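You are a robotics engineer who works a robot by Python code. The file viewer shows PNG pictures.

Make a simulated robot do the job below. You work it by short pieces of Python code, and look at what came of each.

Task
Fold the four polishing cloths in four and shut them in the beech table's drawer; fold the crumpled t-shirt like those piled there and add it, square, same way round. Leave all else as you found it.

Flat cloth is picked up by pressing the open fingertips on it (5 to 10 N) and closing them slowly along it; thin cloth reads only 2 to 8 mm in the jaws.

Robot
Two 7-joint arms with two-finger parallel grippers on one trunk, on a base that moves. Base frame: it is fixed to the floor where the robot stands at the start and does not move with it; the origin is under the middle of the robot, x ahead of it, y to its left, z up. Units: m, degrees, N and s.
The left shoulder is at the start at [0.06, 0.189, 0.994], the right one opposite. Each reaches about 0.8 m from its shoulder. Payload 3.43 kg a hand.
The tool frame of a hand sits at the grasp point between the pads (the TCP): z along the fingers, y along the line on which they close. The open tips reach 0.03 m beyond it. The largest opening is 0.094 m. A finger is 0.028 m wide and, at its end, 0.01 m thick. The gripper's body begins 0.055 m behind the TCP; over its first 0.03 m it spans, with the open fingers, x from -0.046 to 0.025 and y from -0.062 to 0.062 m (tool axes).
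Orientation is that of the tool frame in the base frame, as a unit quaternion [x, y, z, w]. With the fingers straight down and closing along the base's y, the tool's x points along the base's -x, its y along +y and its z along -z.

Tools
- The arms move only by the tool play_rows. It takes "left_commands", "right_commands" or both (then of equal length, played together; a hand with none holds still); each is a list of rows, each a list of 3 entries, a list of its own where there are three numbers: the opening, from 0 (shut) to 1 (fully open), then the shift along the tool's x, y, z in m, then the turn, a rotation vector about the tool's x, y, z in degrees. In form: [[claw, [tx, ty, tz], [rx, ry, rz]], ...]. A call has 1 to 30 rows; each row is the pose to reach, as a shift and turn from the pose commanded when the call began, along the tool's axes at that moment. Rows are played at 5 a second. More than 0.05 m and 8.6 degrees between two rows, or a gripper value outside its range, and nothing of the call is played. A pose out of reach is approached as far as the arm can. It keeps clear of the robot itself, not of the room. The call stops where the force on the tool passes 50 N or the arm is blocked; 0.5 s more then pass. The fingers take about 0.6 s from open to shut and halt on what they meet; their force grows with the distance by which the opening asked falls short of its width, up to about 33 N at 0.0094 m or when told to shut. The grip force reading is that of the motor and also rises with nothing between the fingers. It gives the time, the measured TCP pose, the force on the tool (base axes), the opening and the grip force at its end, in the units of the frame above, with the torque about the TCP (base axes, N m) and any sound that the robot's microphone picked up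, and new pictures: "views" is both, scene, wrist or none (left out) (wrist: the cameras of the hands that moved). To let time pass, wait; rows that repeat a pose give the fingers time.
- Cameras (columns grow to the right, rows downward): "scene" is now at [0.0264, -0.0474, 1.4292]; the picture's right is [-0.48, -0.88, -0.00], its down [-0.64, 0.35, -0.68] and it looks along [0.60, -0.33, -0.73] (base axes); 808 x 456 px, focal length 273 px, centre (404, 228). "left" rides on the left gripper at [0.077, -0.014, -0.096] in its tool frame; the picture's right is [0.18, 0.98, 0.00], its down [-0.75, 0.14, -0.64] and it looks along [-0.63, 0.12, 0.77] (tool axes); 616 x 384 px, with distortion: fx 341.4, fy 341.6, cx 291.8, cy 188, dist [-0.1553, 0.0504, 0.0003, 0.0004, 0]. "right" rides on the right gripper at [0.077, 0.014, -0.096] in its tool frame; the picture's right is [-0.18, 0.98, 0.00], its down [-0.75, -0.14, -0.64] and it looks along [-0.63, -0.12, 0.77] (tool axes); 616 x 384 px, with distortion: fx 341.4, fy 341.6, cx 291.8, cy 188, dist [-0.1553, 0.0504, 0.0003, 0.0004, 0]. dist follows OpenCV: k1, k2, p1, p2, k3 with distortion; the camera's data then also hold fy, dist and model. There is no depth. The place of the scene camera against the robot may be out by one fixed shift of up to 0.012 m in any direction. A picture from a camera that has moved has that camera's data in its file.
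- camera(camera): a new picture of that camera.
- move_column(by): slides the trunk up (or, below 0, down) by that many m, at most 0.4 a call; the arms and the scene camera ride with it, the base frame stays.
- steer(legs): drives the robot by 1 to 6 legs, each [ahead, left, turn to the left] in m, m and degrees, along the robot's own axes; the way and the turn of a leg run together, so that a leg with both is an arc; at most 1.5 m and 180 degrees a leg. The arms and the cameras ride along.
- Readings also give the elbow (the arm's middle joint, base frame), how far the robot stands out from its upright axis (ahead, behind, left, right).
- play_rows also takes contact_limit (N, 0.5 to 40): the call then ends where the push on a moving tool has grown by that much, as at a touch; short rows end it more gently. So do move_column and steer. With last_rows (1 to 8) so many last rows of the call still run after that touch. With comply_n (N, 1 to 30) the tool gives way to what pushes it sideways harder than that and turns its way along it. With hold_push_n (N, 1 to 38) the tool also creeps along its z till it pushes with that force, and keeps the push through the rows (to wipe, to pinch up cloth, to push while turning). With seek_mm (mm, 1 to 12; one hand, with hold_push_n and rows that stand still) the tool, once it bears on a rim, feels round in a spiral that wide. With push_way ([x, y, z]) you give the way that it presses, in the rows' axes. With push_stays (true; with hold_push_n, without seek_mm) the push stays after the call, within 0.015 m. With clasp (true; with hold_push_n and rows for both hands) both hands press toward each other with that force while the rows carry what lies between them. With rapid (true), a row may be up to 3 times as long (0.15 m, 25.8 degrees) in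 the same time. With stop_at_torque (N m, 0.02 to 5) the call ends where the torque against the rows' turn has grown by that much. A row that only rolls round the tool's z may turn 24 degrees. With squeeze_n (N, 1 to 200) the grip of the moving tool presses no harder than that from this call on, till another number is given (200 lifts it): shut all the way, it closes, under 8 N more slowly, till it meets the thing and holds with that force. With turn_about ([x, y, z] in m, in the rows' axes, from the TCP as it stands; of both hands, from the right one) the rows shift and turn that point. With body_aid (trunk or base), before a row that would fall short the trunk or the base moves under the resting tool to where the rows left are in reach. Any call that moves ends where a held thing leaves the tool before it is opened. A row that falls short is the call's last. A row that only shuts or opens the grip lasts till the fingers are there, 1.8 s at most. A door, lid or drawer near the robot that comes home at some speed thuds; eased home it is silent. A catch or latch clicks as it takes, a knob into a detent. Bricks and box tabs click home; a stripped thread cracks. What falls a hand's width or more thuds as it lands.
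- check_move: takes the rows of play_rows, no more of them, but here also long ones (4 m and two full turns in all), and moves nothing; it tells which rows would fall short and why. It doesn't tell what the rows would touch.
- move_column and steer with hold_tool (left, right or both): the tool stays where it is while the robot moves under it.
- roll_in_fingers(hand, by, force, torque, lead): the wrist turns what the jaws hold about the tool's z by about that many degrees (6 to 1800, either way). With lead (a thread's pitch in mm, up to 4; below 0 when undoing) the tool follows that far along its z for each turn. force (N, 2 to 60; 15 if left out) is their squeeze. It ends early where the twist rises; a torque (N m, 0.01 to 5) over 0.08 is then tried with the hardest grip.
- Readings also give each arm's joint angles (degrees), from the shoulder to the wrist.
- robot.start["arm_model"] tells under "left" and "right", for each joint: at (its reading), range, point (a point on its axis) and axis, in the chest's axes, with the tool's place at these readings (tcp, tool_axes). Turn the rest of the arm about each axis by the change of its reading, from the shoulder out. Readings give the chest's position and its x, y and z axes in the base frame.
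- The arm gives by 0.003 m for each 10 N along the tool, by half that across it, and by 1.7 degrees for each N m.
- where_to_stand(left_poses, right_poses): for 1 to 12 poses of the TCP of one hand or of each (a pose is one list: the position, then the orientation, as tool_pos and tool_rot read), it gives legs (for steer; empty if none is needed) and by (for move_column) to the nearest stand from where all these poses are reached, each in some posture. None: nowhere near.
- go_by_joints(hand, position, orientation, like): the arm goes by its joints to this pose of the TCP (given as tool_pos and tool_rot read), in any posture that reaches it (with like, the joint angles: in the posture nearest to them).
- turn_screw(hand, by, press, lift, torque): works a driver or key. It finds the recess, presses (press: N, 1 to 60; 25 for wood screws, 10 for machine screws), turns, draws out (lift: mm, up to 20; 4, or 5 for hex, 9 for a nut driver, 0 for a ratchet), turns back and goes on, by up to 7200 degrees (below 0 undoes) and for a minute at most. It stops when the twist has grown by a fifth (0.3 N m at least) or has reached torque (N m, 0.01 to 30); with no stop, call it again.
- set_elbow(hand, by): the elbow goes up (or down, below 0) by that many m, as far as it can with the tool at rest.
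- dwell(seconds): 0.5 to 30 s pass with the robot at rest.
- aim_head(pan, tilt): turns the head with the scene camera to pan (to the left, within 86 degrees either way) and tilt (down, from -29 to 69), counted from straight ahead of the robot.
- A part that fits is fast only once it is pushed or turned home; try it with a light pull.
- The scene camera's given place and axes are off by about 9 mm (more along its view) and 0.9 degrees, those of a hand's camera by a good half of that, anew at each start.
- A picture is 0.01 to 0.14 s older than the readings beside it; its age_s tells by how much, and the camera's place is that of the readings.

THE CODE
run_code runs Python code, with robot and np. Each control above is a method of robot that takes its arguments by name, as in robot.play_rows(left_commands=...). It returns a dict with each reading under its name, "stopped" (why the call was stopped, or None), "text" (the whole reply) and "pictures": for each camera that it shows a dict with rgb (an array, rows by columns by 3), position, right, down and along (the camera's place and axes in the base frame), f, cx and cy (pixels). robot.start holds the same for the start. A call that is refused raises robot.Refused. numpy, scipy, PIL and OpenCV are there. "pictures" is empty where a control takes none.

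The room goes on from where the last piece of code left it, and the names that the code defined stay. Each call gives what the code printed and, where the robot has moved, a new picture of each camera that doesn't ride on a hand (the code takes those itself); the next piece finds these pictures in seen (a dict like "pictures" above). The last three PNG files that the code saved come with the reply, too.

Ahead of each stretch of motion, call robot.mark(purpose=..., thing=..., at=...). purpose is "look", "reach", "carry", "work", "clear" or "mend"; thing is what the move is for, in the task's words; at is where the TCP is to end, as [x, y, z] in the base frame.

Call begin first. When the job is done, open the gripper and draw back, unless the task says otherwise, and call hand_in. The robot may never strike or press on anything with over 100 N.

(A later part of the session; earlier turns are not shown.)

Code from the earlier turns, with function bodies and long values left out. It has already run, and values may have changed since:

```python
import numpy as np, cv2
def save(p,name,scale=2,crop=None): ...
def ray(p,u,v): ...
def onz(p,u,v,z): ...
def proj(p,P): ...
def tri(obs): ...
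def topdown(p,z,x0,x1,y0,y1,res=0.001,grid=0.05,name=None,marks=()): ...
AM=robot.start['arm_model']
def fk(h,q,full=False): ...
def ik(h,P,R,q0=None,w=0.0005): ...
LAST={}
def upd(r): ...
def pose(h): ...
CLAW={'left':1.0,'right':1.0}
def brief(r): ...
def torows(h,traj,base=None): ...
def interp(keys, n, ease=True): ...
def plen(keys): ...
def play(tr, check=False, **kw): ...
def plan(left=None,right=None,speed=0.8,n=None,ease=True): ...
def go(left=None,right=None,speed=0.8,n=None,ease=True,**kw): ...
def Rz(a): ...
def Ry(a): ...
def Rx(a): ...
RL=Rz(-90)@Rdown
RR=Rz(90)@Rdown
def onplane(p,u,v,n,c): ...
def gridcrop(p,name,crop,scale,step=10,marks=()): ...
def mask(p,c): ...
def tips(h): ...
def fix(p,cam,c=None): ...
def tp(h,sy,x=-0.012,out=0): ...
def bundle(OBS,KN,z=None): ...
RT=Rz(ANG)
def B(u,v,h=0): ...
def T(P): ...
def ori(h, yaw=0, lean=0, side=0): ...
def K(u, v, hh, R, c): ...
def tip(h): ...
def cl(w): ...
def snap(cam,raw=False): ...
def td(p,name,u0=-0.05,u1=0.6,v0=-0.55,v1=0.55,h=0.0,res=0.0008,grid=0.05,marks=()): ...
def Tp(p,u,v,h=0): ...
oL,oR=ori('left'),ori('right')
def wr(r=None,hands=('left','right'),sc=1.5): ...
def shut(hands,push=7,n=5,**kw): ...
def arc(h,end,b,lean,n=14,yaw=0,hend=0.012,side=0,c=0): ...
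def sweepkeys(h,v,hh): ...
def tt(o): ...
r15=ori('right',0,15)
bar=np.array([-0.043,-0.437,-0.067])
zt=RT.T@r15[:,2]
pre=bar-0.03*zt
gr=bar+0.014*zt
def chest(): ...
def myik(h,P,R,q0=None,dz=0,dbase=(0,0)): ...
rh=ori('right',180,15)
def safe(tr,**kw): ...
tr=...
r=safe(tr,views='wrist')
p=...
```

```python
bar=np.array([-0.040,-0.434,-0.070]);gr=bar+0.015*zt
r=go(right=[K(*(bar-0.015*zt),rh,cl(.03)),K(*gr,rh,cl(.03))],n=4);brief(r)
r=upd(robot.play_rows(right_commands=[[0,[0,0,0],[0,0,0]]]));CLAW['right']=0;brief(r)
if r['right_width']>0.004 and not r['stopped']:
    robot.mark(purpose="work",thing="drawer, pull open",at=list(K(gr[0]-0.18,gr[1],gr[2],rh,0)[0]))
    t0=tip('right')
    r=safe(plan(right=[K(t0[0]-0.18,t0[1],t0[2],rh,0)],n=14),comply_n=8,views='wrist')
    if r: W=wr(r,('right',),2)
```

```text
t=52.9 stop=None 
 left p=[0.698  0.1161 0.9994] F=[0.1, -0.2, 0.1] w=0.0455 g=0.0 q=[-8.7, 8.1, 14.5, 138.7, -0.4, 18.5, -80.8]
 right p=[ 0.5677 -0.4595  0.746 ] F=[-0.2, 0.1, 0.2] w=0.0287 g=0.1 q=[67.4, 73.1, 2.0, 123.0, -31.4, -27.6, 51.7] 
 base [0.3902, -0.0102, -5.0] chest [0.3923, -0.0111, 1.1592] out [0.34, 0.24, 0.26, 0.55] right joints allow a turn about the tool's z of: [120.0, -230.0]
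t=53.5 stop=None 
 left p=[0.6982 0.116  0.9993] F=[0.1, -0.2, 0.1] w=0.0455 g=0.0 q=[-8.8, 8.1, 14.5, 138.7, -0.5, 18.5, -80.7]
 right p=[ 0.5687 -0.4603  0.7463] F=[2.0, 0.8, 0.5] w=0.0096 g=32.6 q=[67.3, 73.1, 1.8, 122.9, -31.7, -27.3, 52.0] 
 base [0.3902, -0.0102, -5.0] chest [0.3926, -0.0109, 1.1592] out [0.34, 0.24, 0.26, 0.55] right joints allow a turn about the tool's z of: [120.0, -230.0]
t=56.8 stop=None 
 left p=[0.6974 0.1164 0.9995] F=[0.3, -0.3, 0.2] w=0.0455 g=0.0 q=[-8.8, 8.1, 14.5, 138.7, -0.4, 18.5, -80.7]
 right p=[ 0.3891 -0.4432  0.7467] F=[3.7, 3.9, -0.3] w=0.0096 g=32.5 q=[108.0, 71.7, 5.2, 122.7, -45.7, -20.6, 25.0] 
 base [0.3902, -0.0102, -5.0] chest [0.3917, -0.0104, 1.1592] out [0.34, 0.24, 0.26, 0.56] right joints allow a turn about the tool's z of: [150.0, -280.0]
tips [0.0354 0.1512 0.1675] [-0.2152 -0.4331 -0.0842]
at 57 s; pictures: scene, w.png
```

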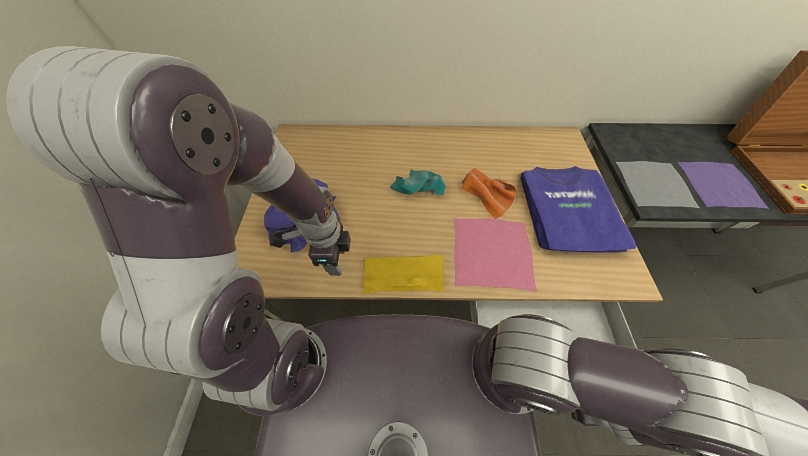

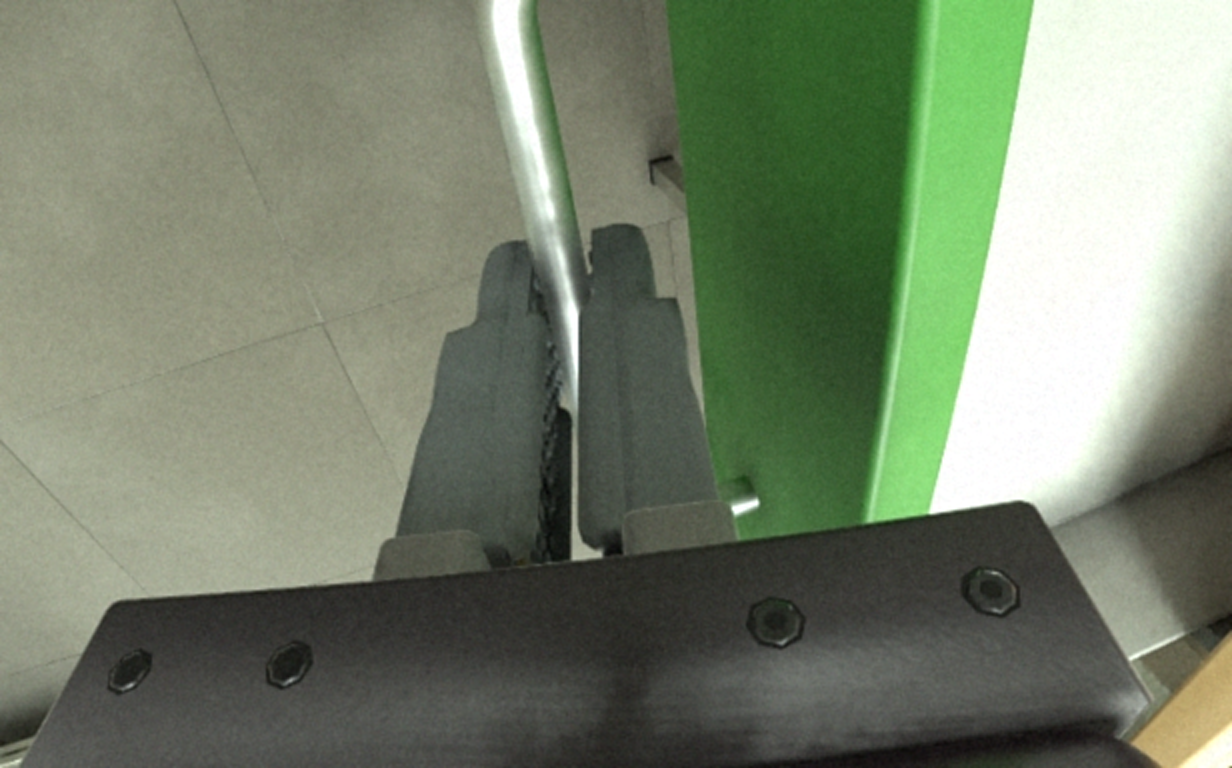

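```python
t0=tip('right')
r=safe(plan(right=[K(t0[0]-0.03,t0[1],t0[2],rh,0)],n=3),comply_n=8)
DR=tip('right').copy()
S=snap('scene');td(S,'t.png',-0.25,0.35,-0.75,0.2,res=0.0006);
def blob(p,c,u0,u1,v0,v1,h=0.002,res=0.001):
    im=td(p,None,u0,u1,v0,v1,h,res,0);m=mask(im,c)
    m=cv2.morphologyEx(m,cv2.MORPH_OPEN,np.ones((5,5),np.uint8));m=cv2.morphologyEx(m,cv2.MORPH_CLOSE,np.ones((7,7),np.uint8))
    cs,_=cv2.findContours(m,cv2.RETR_EXTERNAL,cv2.CHAIN_APPROX_NONE);c_=max(cs,key=cv2.contourArea)[:,0,:].astype(np.float32)
    pts=np.c_[u1-c_[:,1]*res,v1-c_[:,0]*res]
    (a,b),(w,hh),an=cv2.minAreaRect(pts.astype(np.float32))
    if an>45: an-=90;w,hh=hh,w
    M=cv2.moments(c_);cen=np.array([u1-M['m01']/M['m00']*res,v1-M['m10']/M['m00']*res])
    Rr=Rz(an)[:2,:2];q=(pts-cen)@Rr
    cor={n:pts[np.argmax(q@np.array(d))] for n,d in(('FL',(1,1)),('FR',(1,-1)),('NL',(-1,1)),('NR',(-1,-1)))}
    print(c,'centroid',cen,'rect',np.round([a,b,w,hh,an],4),'area %.4f'%(M['m00']*res*res),cor)
    return dict(cen=cen,rect=(a,b,w,hh,an),pts=pts,**cor)
Y=blob(S,'yellow',-0.02,0.3,-0.16,0.2);Pk=blob(S,'pink',-0.02,0.32,-0.48,-0.12)
td(S,'t2.png',-0.25,0.05,-0.75,-0.1,h=-0.095,res=0.0006);
```

```text
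t=58.0 stop=None 
 left p=[0.6973 0.116  0.9997] F=[0.2, -0.2, 0.2] w=0.0455 g=0.1 q=[-8.8, 8.1, 14.5, 138.7, -0.4, 18.5, -80.7]
 right p=[ 0.3583 -0.4399  0.7466] F=[3.2, 2.1, 0.1] w=0.0096 g=33.5 q=[114.3, 72.1, 3.7, 121.6, -52.4, -17.6, 25.9] 
 base [0.3902, -0.0102, -5.0] chest [0.3916, -0.0108, 1.1591] out [0.34, 0.24, 0.26, 0.55] right joints allow a turn about the tool's z of: [150.0, -290.0]
tips [0.0354 0.1509 0.1677] [-0.2462 -0.4325 -0.0843]
yellow centroid [ 0.0733 -0.0099] rect [ 0.0726 -0.0105  0.1222  0.2486  1.7741] area 0.0278 {'FL': array([0.124, 0.113], dtype=float32), 'FR': array([ 0.137, -0.129], dtype=float32), 'NL': array([0.008, 0.11 ], dtype=float32), 'NR': array([ 0.016, -0.126], dtype=float32)}
pink centroid [ 0.1475 -0.2917] rect [ 0.1483 -0.2927  0.2411  0.2389 -3.8829] area 0.0536 {'FL': array([ 0.267, -0.184], dtype=float32), 'FR': array([ 0.25 , -0.411], dtype=float32), 'NL': array([ 0.037, -0.166], dtype=float32), 'NR': array([ 0.021, -0.395], dtype=float32)}
at 58 s; pictures: scene, t.png, t2.png
```

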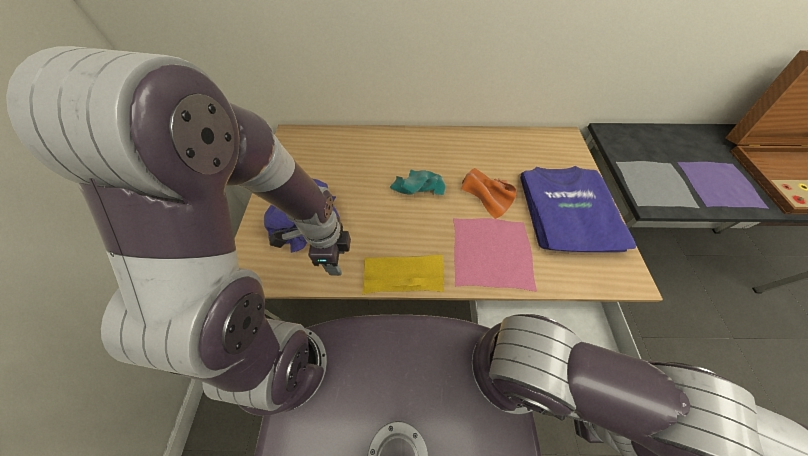

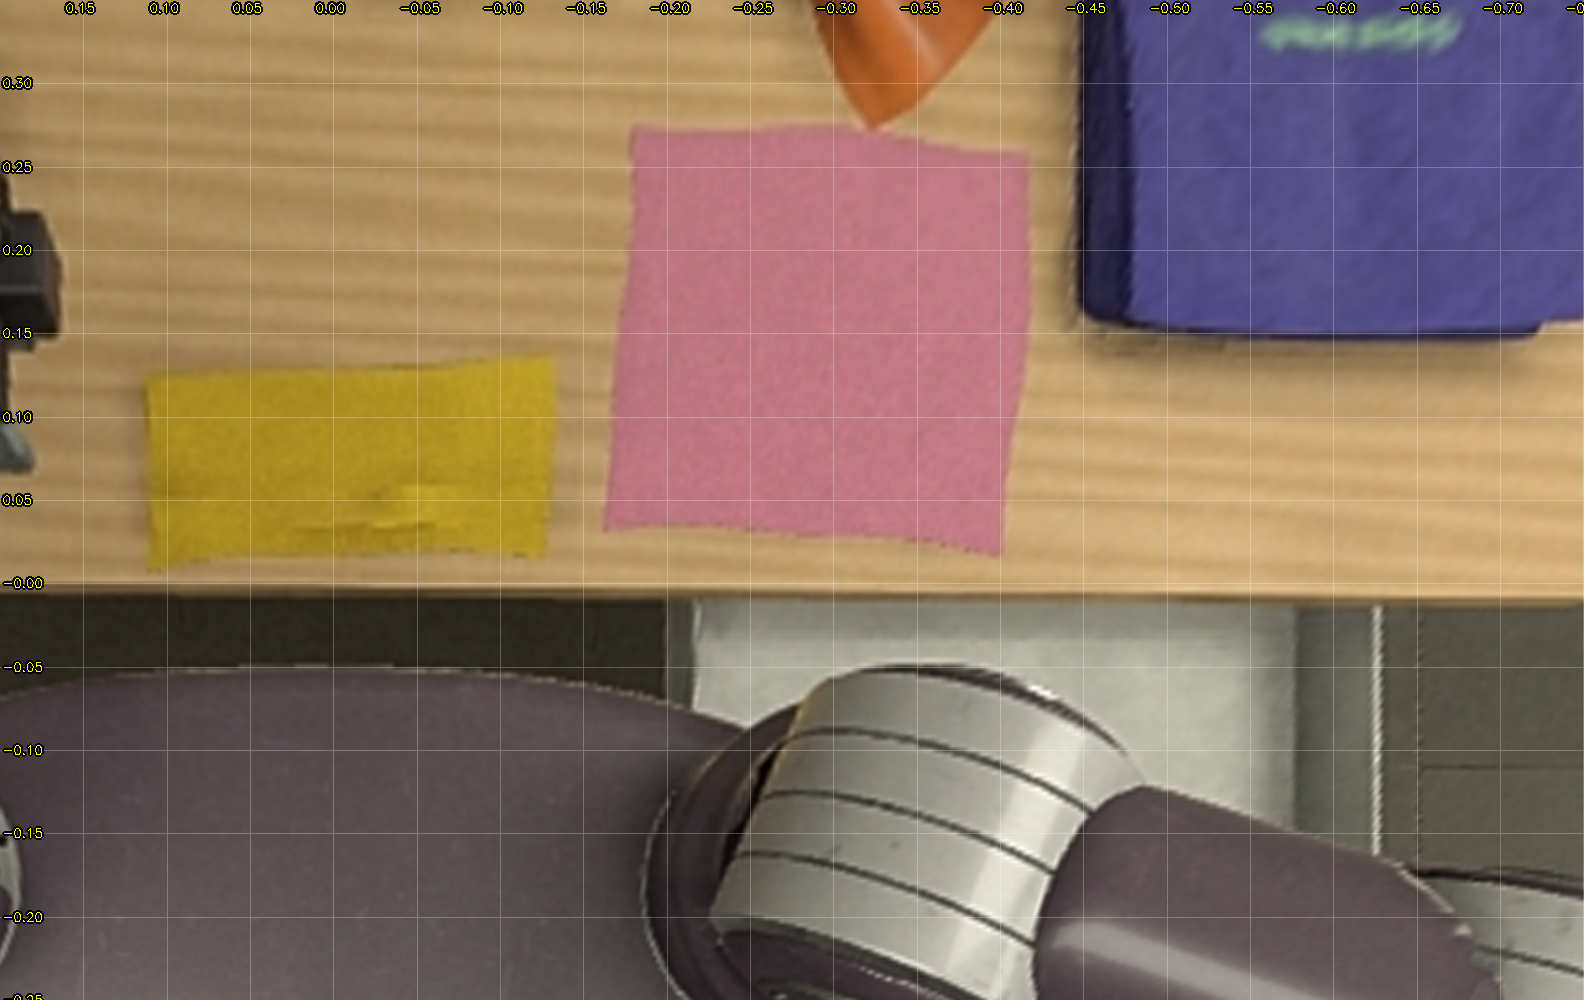

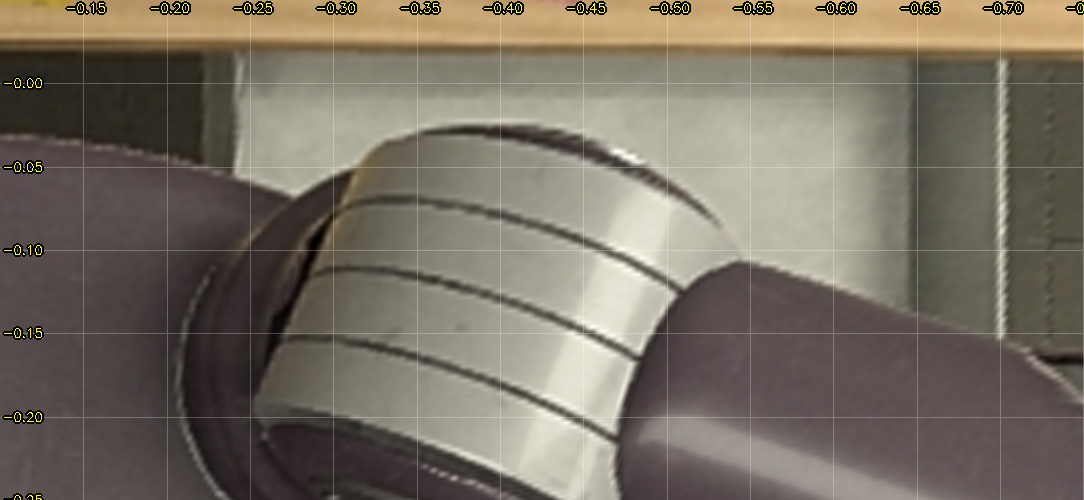

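```python
robot.mark(purpose="reach",thing="yellow polishing cloth, middle of the strip",at=list(B(0.076,-0.009,0.03)))
t0=tip('right');o2=ori('right',-90+1.8)
ks=[(*pose('right'),0),K(*t0,rh,cl(.032)),K(*(t0-0.06*zt),rh,cl(.034)),K(-0.2,-0.44,0.03,ori('right',-170,10),cl(.04)),K(-0.04,-0.40,0.07,ori('right',-140,3),cl(.06)),K(0.07,-0.24,0.08,ori('right',-110),cl(.06)),K(0.076,-0.04,0.06,o2,cl(.06)),K(0.076,-0.009,0.025,o2,cl(.06))]
tr={'right':[ks[1]]+interp(ks[1:],20)}
r=safe(tr,views='wrist')
if r:
    W=wr(r,('right',),2);td(W['right'],'t.png',-0.02,0.2,-0.16,0.14,res=0.0003,marks=[tip('right')])
```

```text
t=63.1 stop=None 
 left p=[0.6987 0.1175 0.9989] F=[-0.1, -0.2, -0.2] w=0.0455 g=0.0 q=[-8.8, 6.5, 18.3, 136.6, -0.4, 18.3, -80.7]
 right p=[ 0.7264 -0.0478  0.8522] F=[0.0, 0.3, -0.1] w=0.0587 g=0.1 q=[-33.0, 46.7, 12.5, 115.0, 1.4, 6.4, 30.0] 
 base [0.3902, -0.0102, -5.0] chest [0.3932, -0.0092, 1.1627] out [0.39, 0.24, 0.26, 0.28] right joints allow a turn about the tool's z of: [140.0, -210.0]
tips [0.0366 0.1524 0.1669] [ 0.0781 -0.01    0.0202]
at 63 s; pictures: scene, w.png, t.png
```

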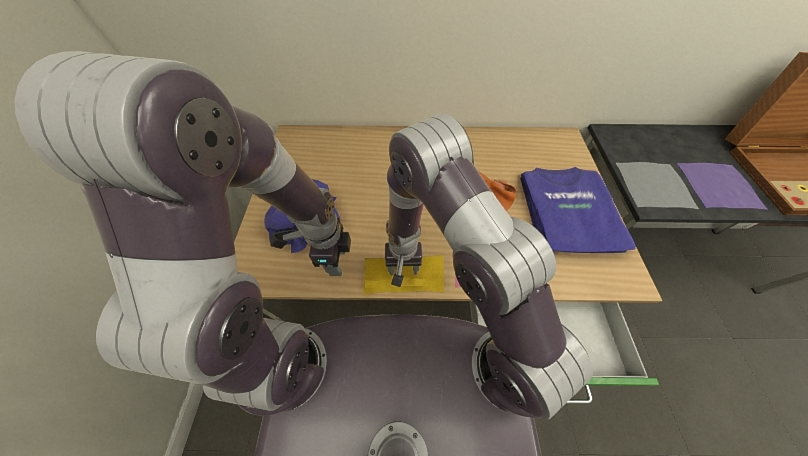

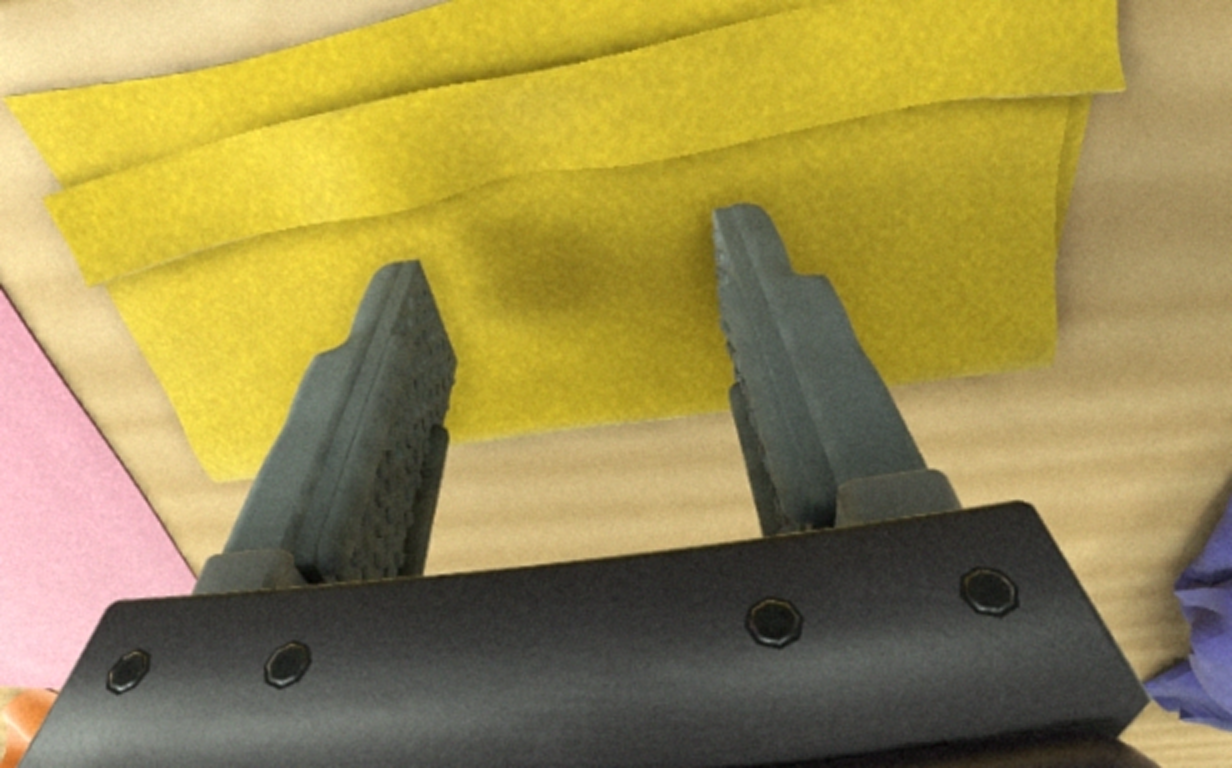

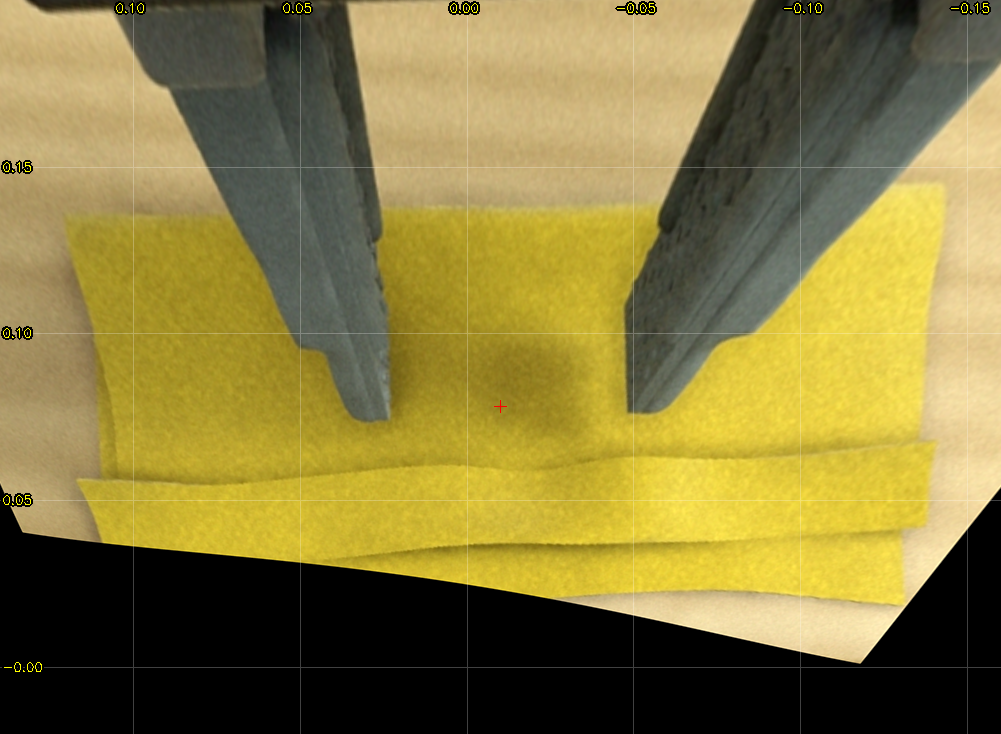

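```python
robot.mark(purpose="mend",thing="yellow polishing cloth, turned-back hem",at=list(B(0.035,-0.01,0.035)))
c=cl(0.075)
tr=plan(right=[K(0.10,-0.01,0.022,o2,c),K(0.112,-0.01,0.01,o2,c)],n=3,ease=False);tr['right']+=[tr['right'][-1]]*4
r=play(tr,hold_push_n=3);brief(r);t0=tip('right');print(t0)
tr=plan(right=[K(0.034,t0[1],t0[2],o2,c)],n=8)
r=play(tr,hold_push_n=3,views='wrist');brief(r);print(tip('right'))
W=wr(r)
```

```text
t=64.9 stop=None 
 left p=[0.6983 0.1175 0.9991] F=[0.1, -0.3, -0.3] w=0.0455 g=0.1 q=[-8.8, 6.4, 18.4, 136.7, -0.5, 18.3, -80.7]
 right p=[ 0.7596 -0.0514  0.8363] F=[-0.1, 0.5, 0.4] w=0.0742 g=0.0 q=[-30.3, 51.5, 11.2, 108.4, -1.9, 8.9, 30.1] 
 base [0.3902, -0.0102, -5.0] chest [0.3932, -0.0093, 1.1627] out [0.42, 0.24, 0.26, 0.28] right joints allow a turn about the tool's z of: [140.0, -200.0]
[ 0.1119 -0.0107  0.0043]
t=67.2 stop=None 
 left p=[0.6985 0.1175 0.999 ] F=[-0.1, -0.4, -0.2] w=0.0455 g=0.0 q=[-8.8, 6.5, 18.3, 136.6, -0.4, 18.3, -80.7]
 right p=[ 0.682  -0.044   0.8335] F=[0.6, 0.6, 2.1] w=0.0742 g=0.0 q=[-37.8, 43.2, 23.1, 116.0, -1.9, -2.6, 37.7] 
 base [0.3902, -0.0102, -5.0] chest [0.393, -0.0092, 1.1627] out [0.36, 0.24, 0.26, 0.28] right joints allow a turn about the tool's z of: [300.0, -360.0]
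[ 0.034  -0.0098  0.0015]
at 68 s; pictures: scene, w.png
```

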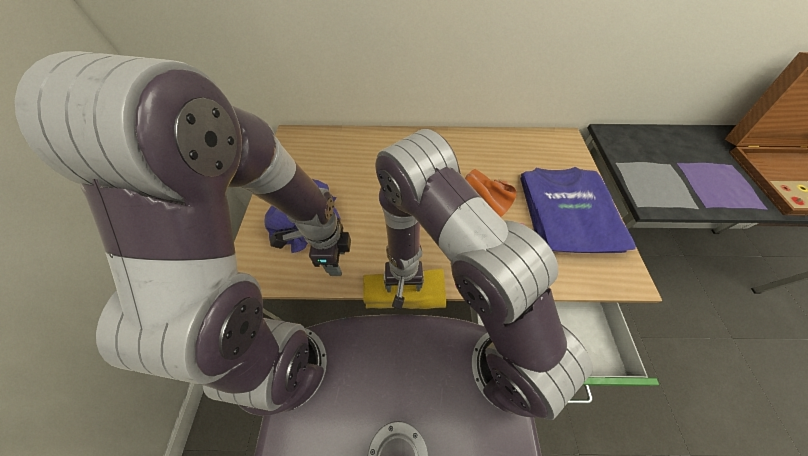

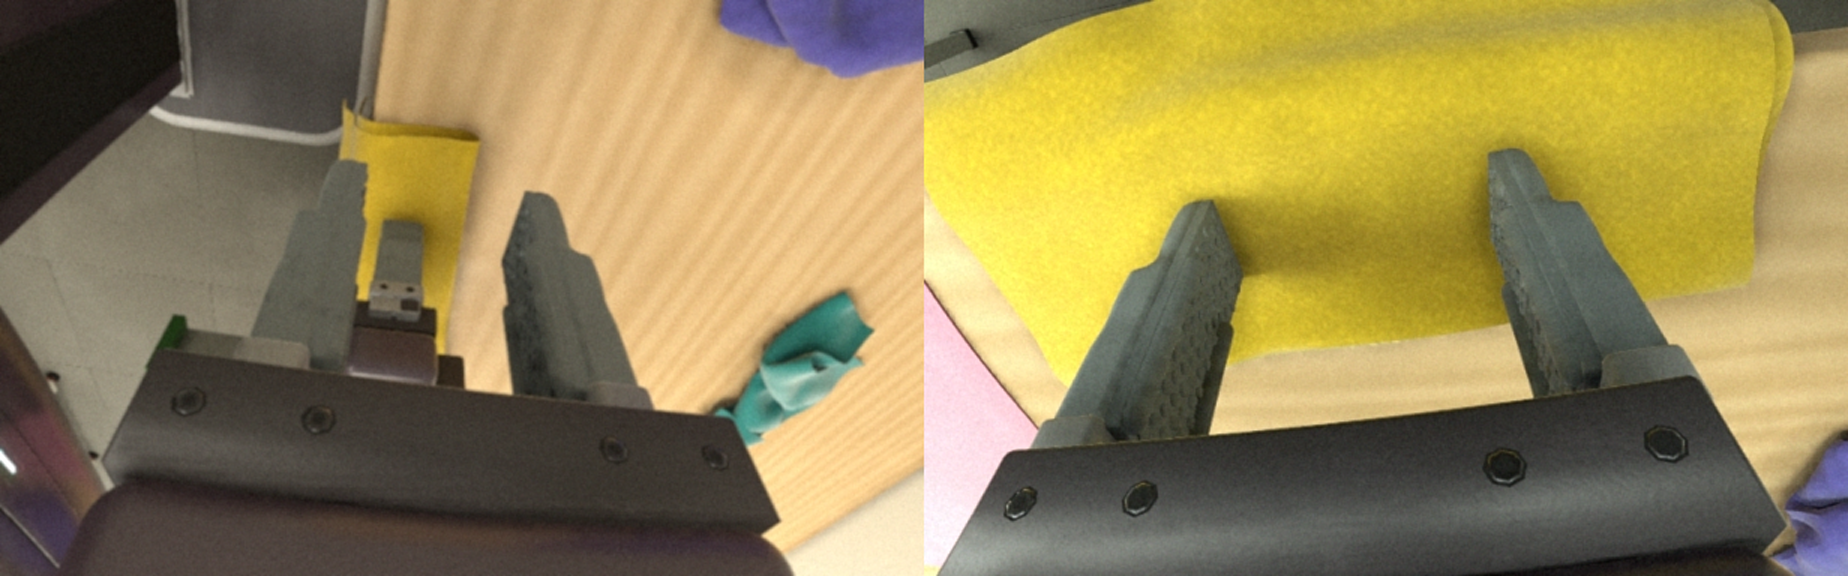

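```python
save(W['left'],'a.png',6,(200,40,340,160))
t0=tip('right')
tr=plan(right=[K(0.125,t0[1],t0[2],o2,c)],n=8)
r=play(tr,hold_push_n=3);brief(r);print(tip('right'))
W=wr();td(W['right'],'t.png',-0.02,0.2,-0.16,0.14,res=0.0003,marks=[tip('right')]);
```

```text
t=69.8 stop=None 
 left p=[0.6985 0.1175 0.9991] F=[-0.1, -0.4, -0.2] w=0.0455 g=0.1 q=[-8.8, 6.5, 18.3, 136.6, -0.4, 18.3, -80.7]
 right p=[ 0.7197 -0.0483  0.8337] F=[-0.1, 0.9, 1.8] w=0.0742 g=0.0 q=[-33.6, 47.6, 16.7, 113.1, -0.1, 2.3, 32.1] 
 base [0.3902, -0.0102, -5.0] chest [0.393, -0.0092, 1.1627] out [0.39, 0.24, 0.26, 0.28] right hand out of reach, approached as far as the arm can: row 4 (row 4: the arm can't take that pose from this posture; short by 0.008 m and 0.0 degrees) right joints allow a turn about the tool's z of: [300.0, -360.0]
[ 0.072  -0.0109  0.0017]
at 70 s; pictures: scene, a.png, w.png, t.png
```

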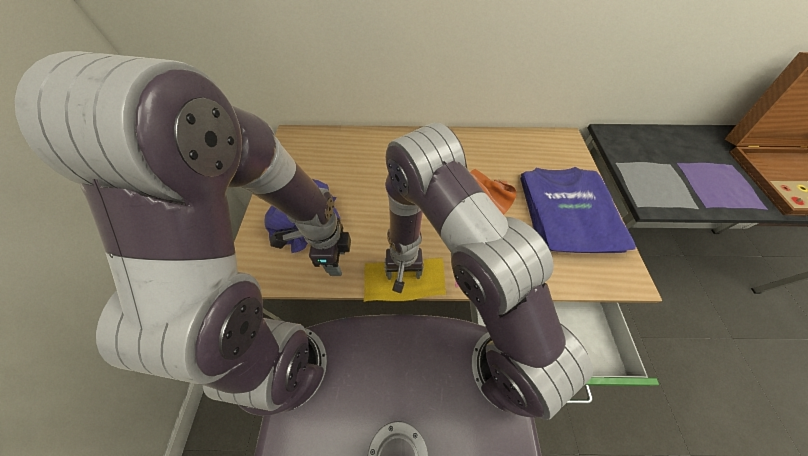

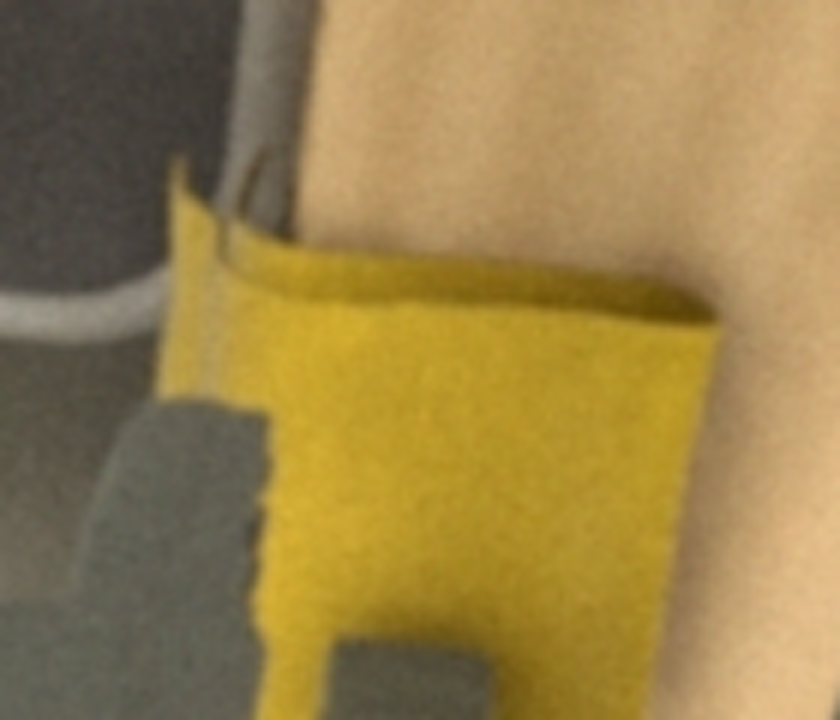

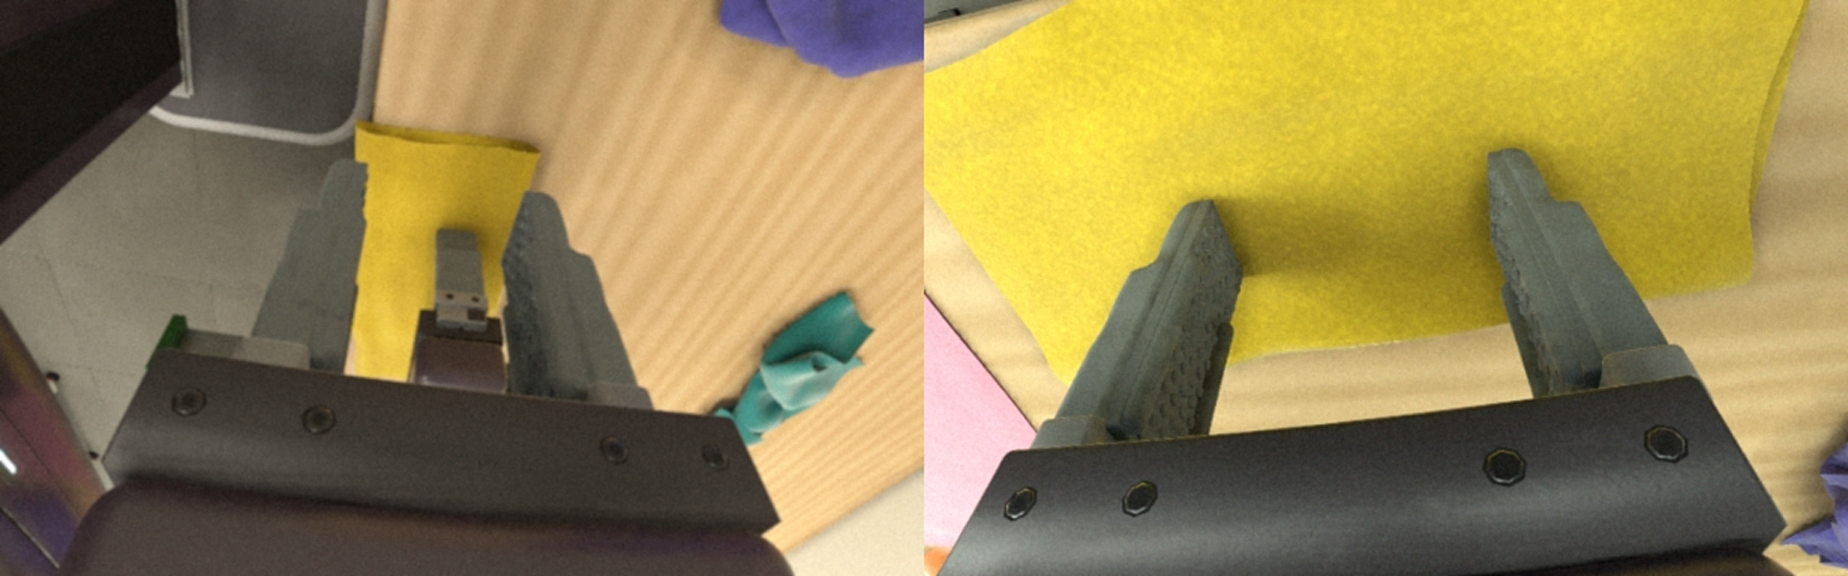

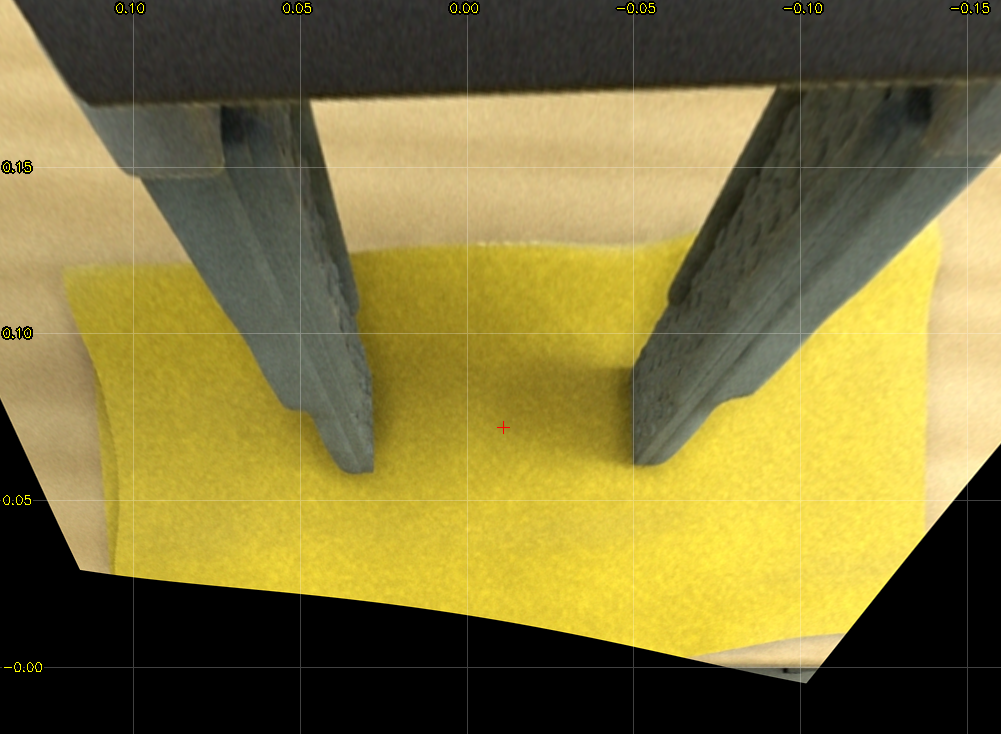

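```python
def pinch(tg,push=7,w0=None,nwait=5,nclose=10,views=None):
    # tg: {hand:(u,v,h,R)} just above the cloth; presses, then shuts slowly
    tr=plan(**{h:[K(u,v,hh,R,CLAW[h] if w0 is None else cl(w0))] for h,(u,v,hh,R) in tg.items()},speed=0.3,ease=False)
    for h in tr: tr[h]+=[tr[h][-1]]*nwait
    r=play(tr,hold_push_n=push)
    for _ in range(3):
        if min(-np.dot(r[h+'_wrist_force'],pose(h)[1][:,2]) for h in tg)>push*0.65: break
        r=upd(robot.play_rows(**{h+'_commands':[[CLAW[h],[0,0,0],[0,0,0]]]*3 for h in tg},hold_push_n=push))
    print('pressed',{h:(tip(h),r[h+'_wrist_force']) for h in tg})
    return close(list(tg),push,nclose,views)
def close(hands,push=7,n=10,views=None):
    cmd={}
    for h in hands:
        n_=n;cs=list(np.linspace(CLAW[h],0,n_+1)[1:])+[0,0,0]
        cmd[h+'_commands']=[[float(c),[0.0006*(i%2) if i<len(cs)-1 else 0,0,0],[0,0,0]] for i,c in enumerate(cs)]
    kw={'views':views} if views else {}
    if push: kw['hold_push_n']=push
    r=upd(robot.play_rows(**cmd,**kw))
    for h in hands: CLAW[h]=0
    brief(r);return r
robot.mark(purpose="reach",thing="yellow polishing cloth, middle of the strip",at=list(B(0.06,-0.012,0.03)))
o3=ori('right',-90+3)
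r=go(right=[K(0.072,-0.011,0.009,o2,c),K(0.061,-0.012,0.009,o3,c)],n=2,ease=False)
r=pinch({'right':(0.060,-0.012,0.005,o3)},views='wrist')
W=wr(r)
```

```text
pressed {'right': (array([ 0.0601, -0.0123,  0.0014]), [-0.1, 0.9, 4.6])}
t=76.9 stop=None 
 left p=[0.698  0.118  0.9991] F=[-0.1, -0.6, 0.1] w=0.0455 g=0.1 q=[-8.8, 6.5, 18.4, 136.6, -0.4, 18.3, -80.7]
 right p=[ 0.708  -0.0485  0.8335] F=[-0.2, 1.0, 8.1] w=0.0073 g=20.6 q=[-34.4, 45.1, 20.7, 112.7, 6.3, 1.5, 24.7] 
 base [0.3902, -0.0102, -5.0] chest [0.3923, -0.009, 1.1627] out [0.38, 0.24, 0.26, 0.28] right joints allow a turn about the tool's z of: [300.0, -360.0]
at 77 s; pictures: scene, w.png
```

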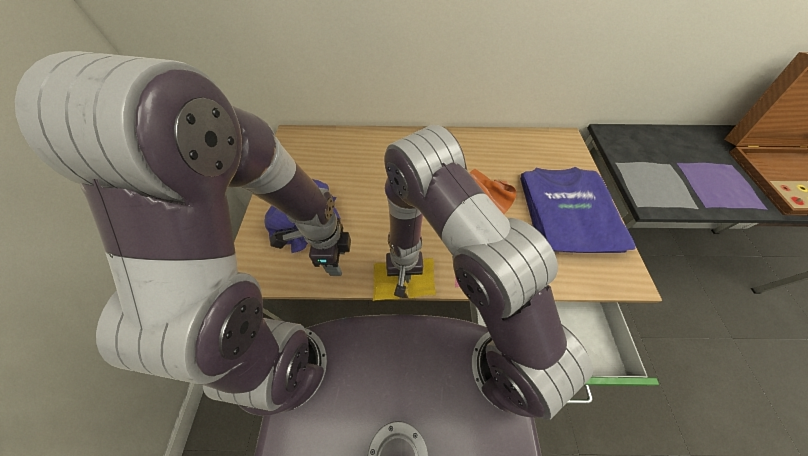

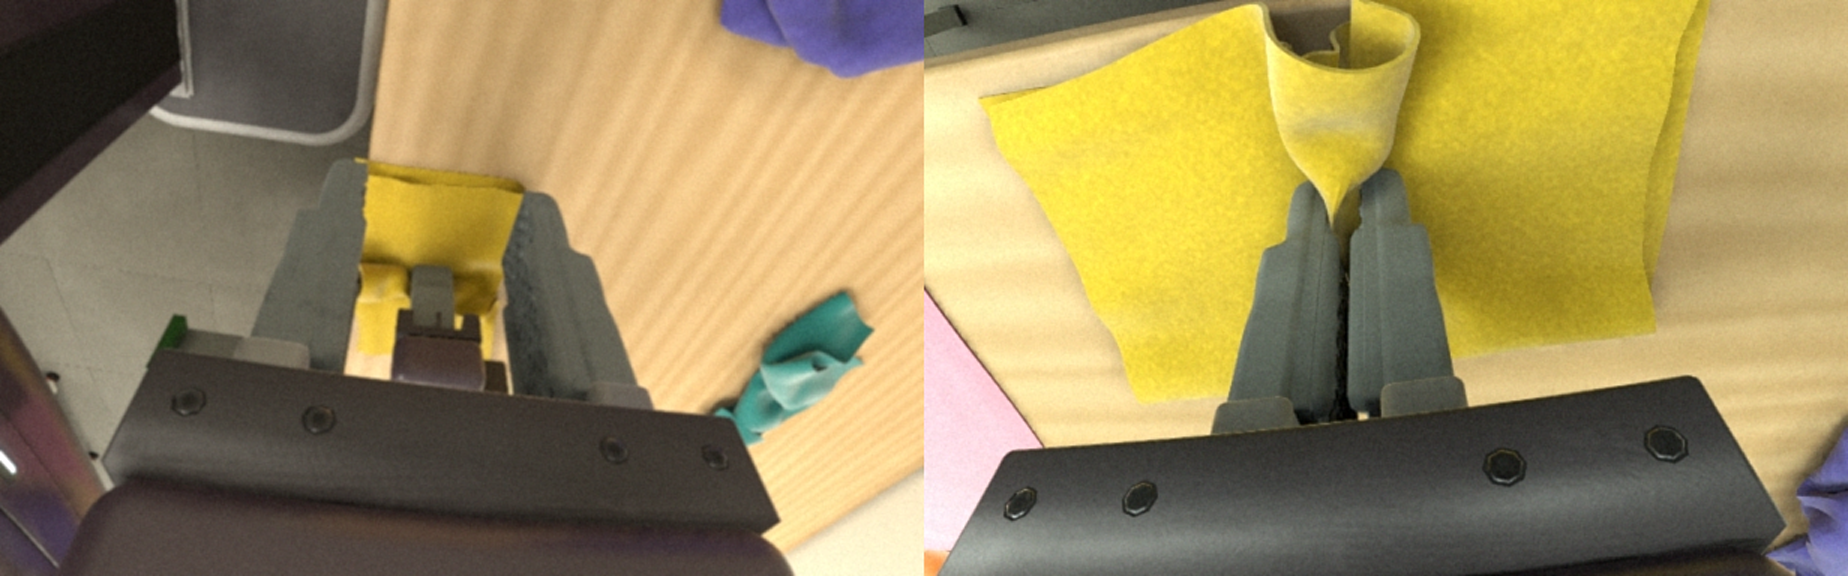

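```python
robot.mark(purpose="carry",thing="yellow polishing cloth to the drawer",at=list(B(-0.09,-0.46,-0.05)))
r=safe(plan(right=[K(0.075,-0.02,0.06,o3,0),K(0.09,-0.05,0.125,o3,0)],n=9),views='both')
W=wr(r);save(r['pictures']['scene'],'a.png',5,(340,180,540,320))
```

```text
t=79.1 stop=None 
 left p=[0.6984 0.1176 0.9991] F=[-0.1, -0.5, 0.0] w=0.0455 g=0.0 q=[-8.8, 6.5, 18.3, 136.6, -0.4, 18.3, -80.7]
 right p=[ 0.7345 -0.0891  0.9549] F=[0.0, 0.4, -0.2] w=0.0059 g=17.1 q=[-26.0, 27.0, 12.3, 121.7, -0.6, 19.2, 23.7] 
 base [0.3902, -0.0102, -5.0] chest [0.3927, -0.0095, 1.1626] out [0.4, 0.24, 0.26, 0.28] right joints allow a turn about the tool's z of: [150.0, -190.0]
tips [0.0363 0.1525 0.1671] [ 0.09   -0.0505  0.1229]
at 80 s; pictures: scene, w.png, a.png
```

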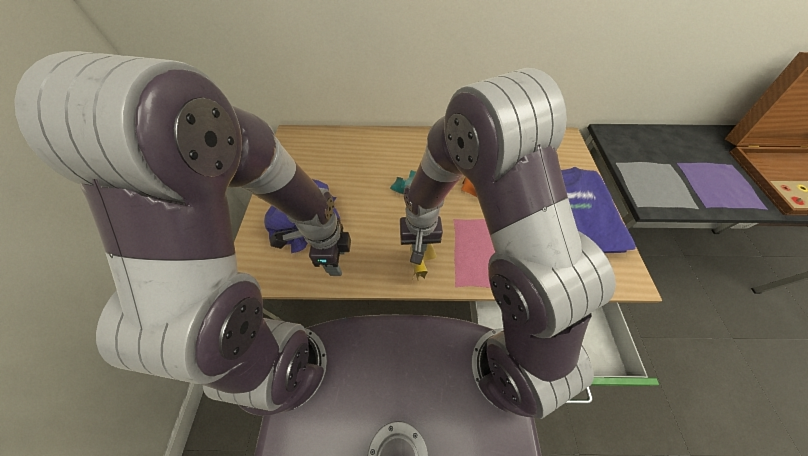

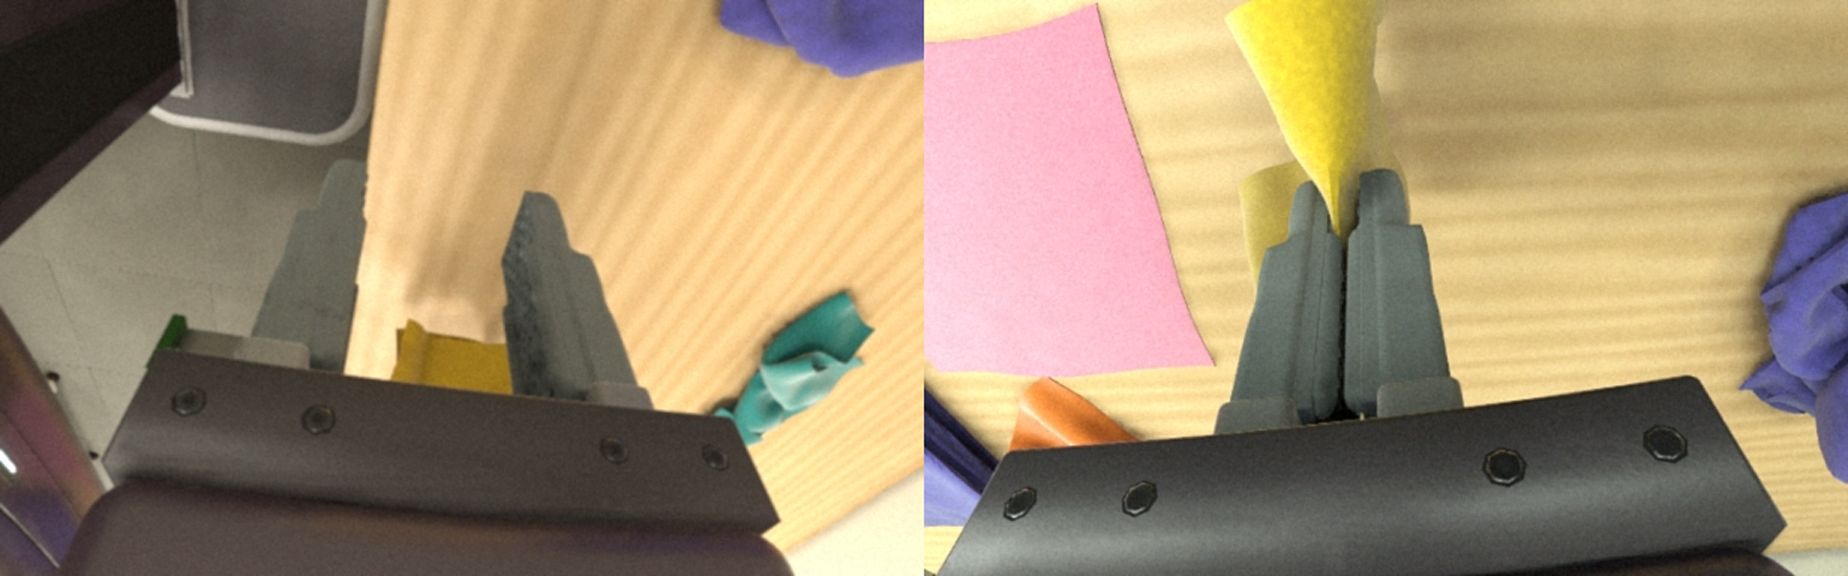

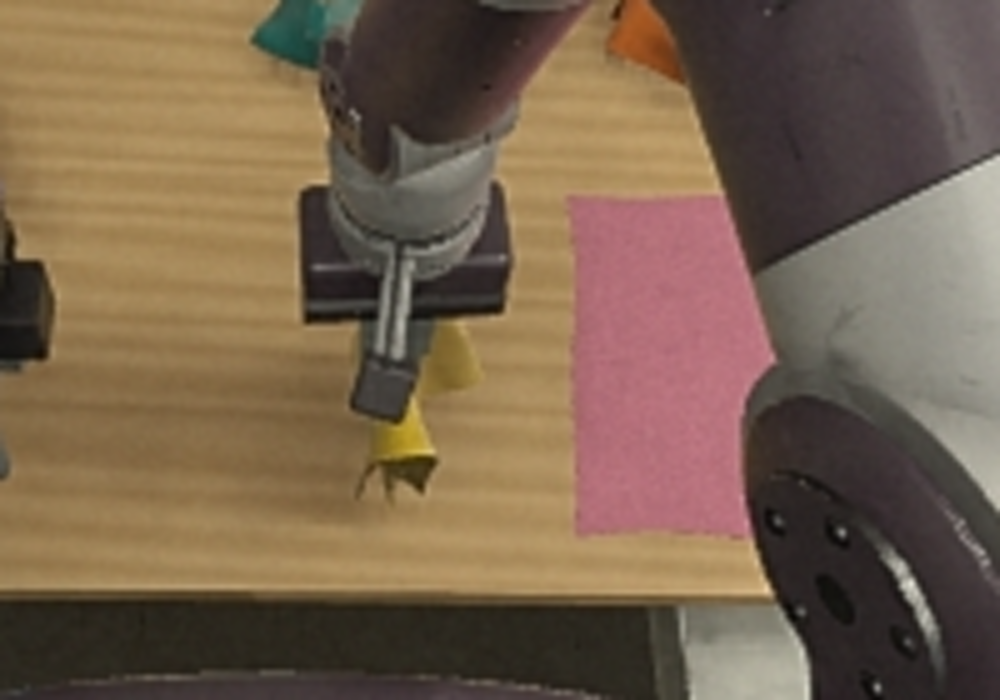

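```python
HF=-0.095
def radial(h,u,v,lean,yaw):
    # lean the fingers away from the shoulder, in the arm's plane
    c,A=chest();sh=T(c+A@np.array(AM[h]['point'][1]));az=np.degrees(np.arctan2(v-sh[1],u-sh[0]))
    return RT@Rz(az)@Ry(-lean)@Rz(-az)@Rz(yaw)@(RL if h=='left' else RR)
def laykeys(vs,u=-0.10,hf=HF,L=0.082,lean=25):
    out=[]
    for dv,hh,le in[(0.0,L+0.012,0),(0.022,L-0.012,4),(0.06,L*0.5,13),(0.11,0.018,lean)]:
        out.append(K(u,vs+dv,hf+hh,radial('right',u,vs+dv,le,-90),0))
    return out
o0=ori('right',-90)
lk=laykeys(-0.612)
ks=[(*pose('right'),0),K(0.09,-0.2,0.135,o0,0),K(0.03,-0.42,0.125,o0,0),K(-0.08,-0.58,0.10,o0,0),K(-0.10,-0.612,0.05,o0,0),lk[0]]
tr={'right':interp(ks,19)+interp(lk,11,False)}
r=safe(tr,views='both')
if r: W=wr(r,('right',),2)
```

```text
t=87.8 stop=None 
 left p=[0.6979 0.1162 0.9995] F=[0.1, 0.1, 0.1] w=0.0455 g=0.1 q=[-8.8, 6.5, 18.3, 136.6, -0.5, 18.3, -80.7]
 right p=[ 0.5027 -0.5089  0.7504] F=[-0.1, 0.1, -0.2] w=0.0059 g=17.8 q=[72.3, 56.0, 39.2, 105.1, 0.3, -45.1, -72.4] 
 base [0.3902, -0.0102, -5.0] chest [0.3923, -0.0107, 1.1628] out [0.34, 0.24, 0.26, 0.53] right joints allow a turn about the tool's z of: [240.0, -100.0]
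tips [0.0359 0.1512 0.1675] [-0.1004 -0.5008 -0.0788]
at 88 s; pictures: scene, w.png
```

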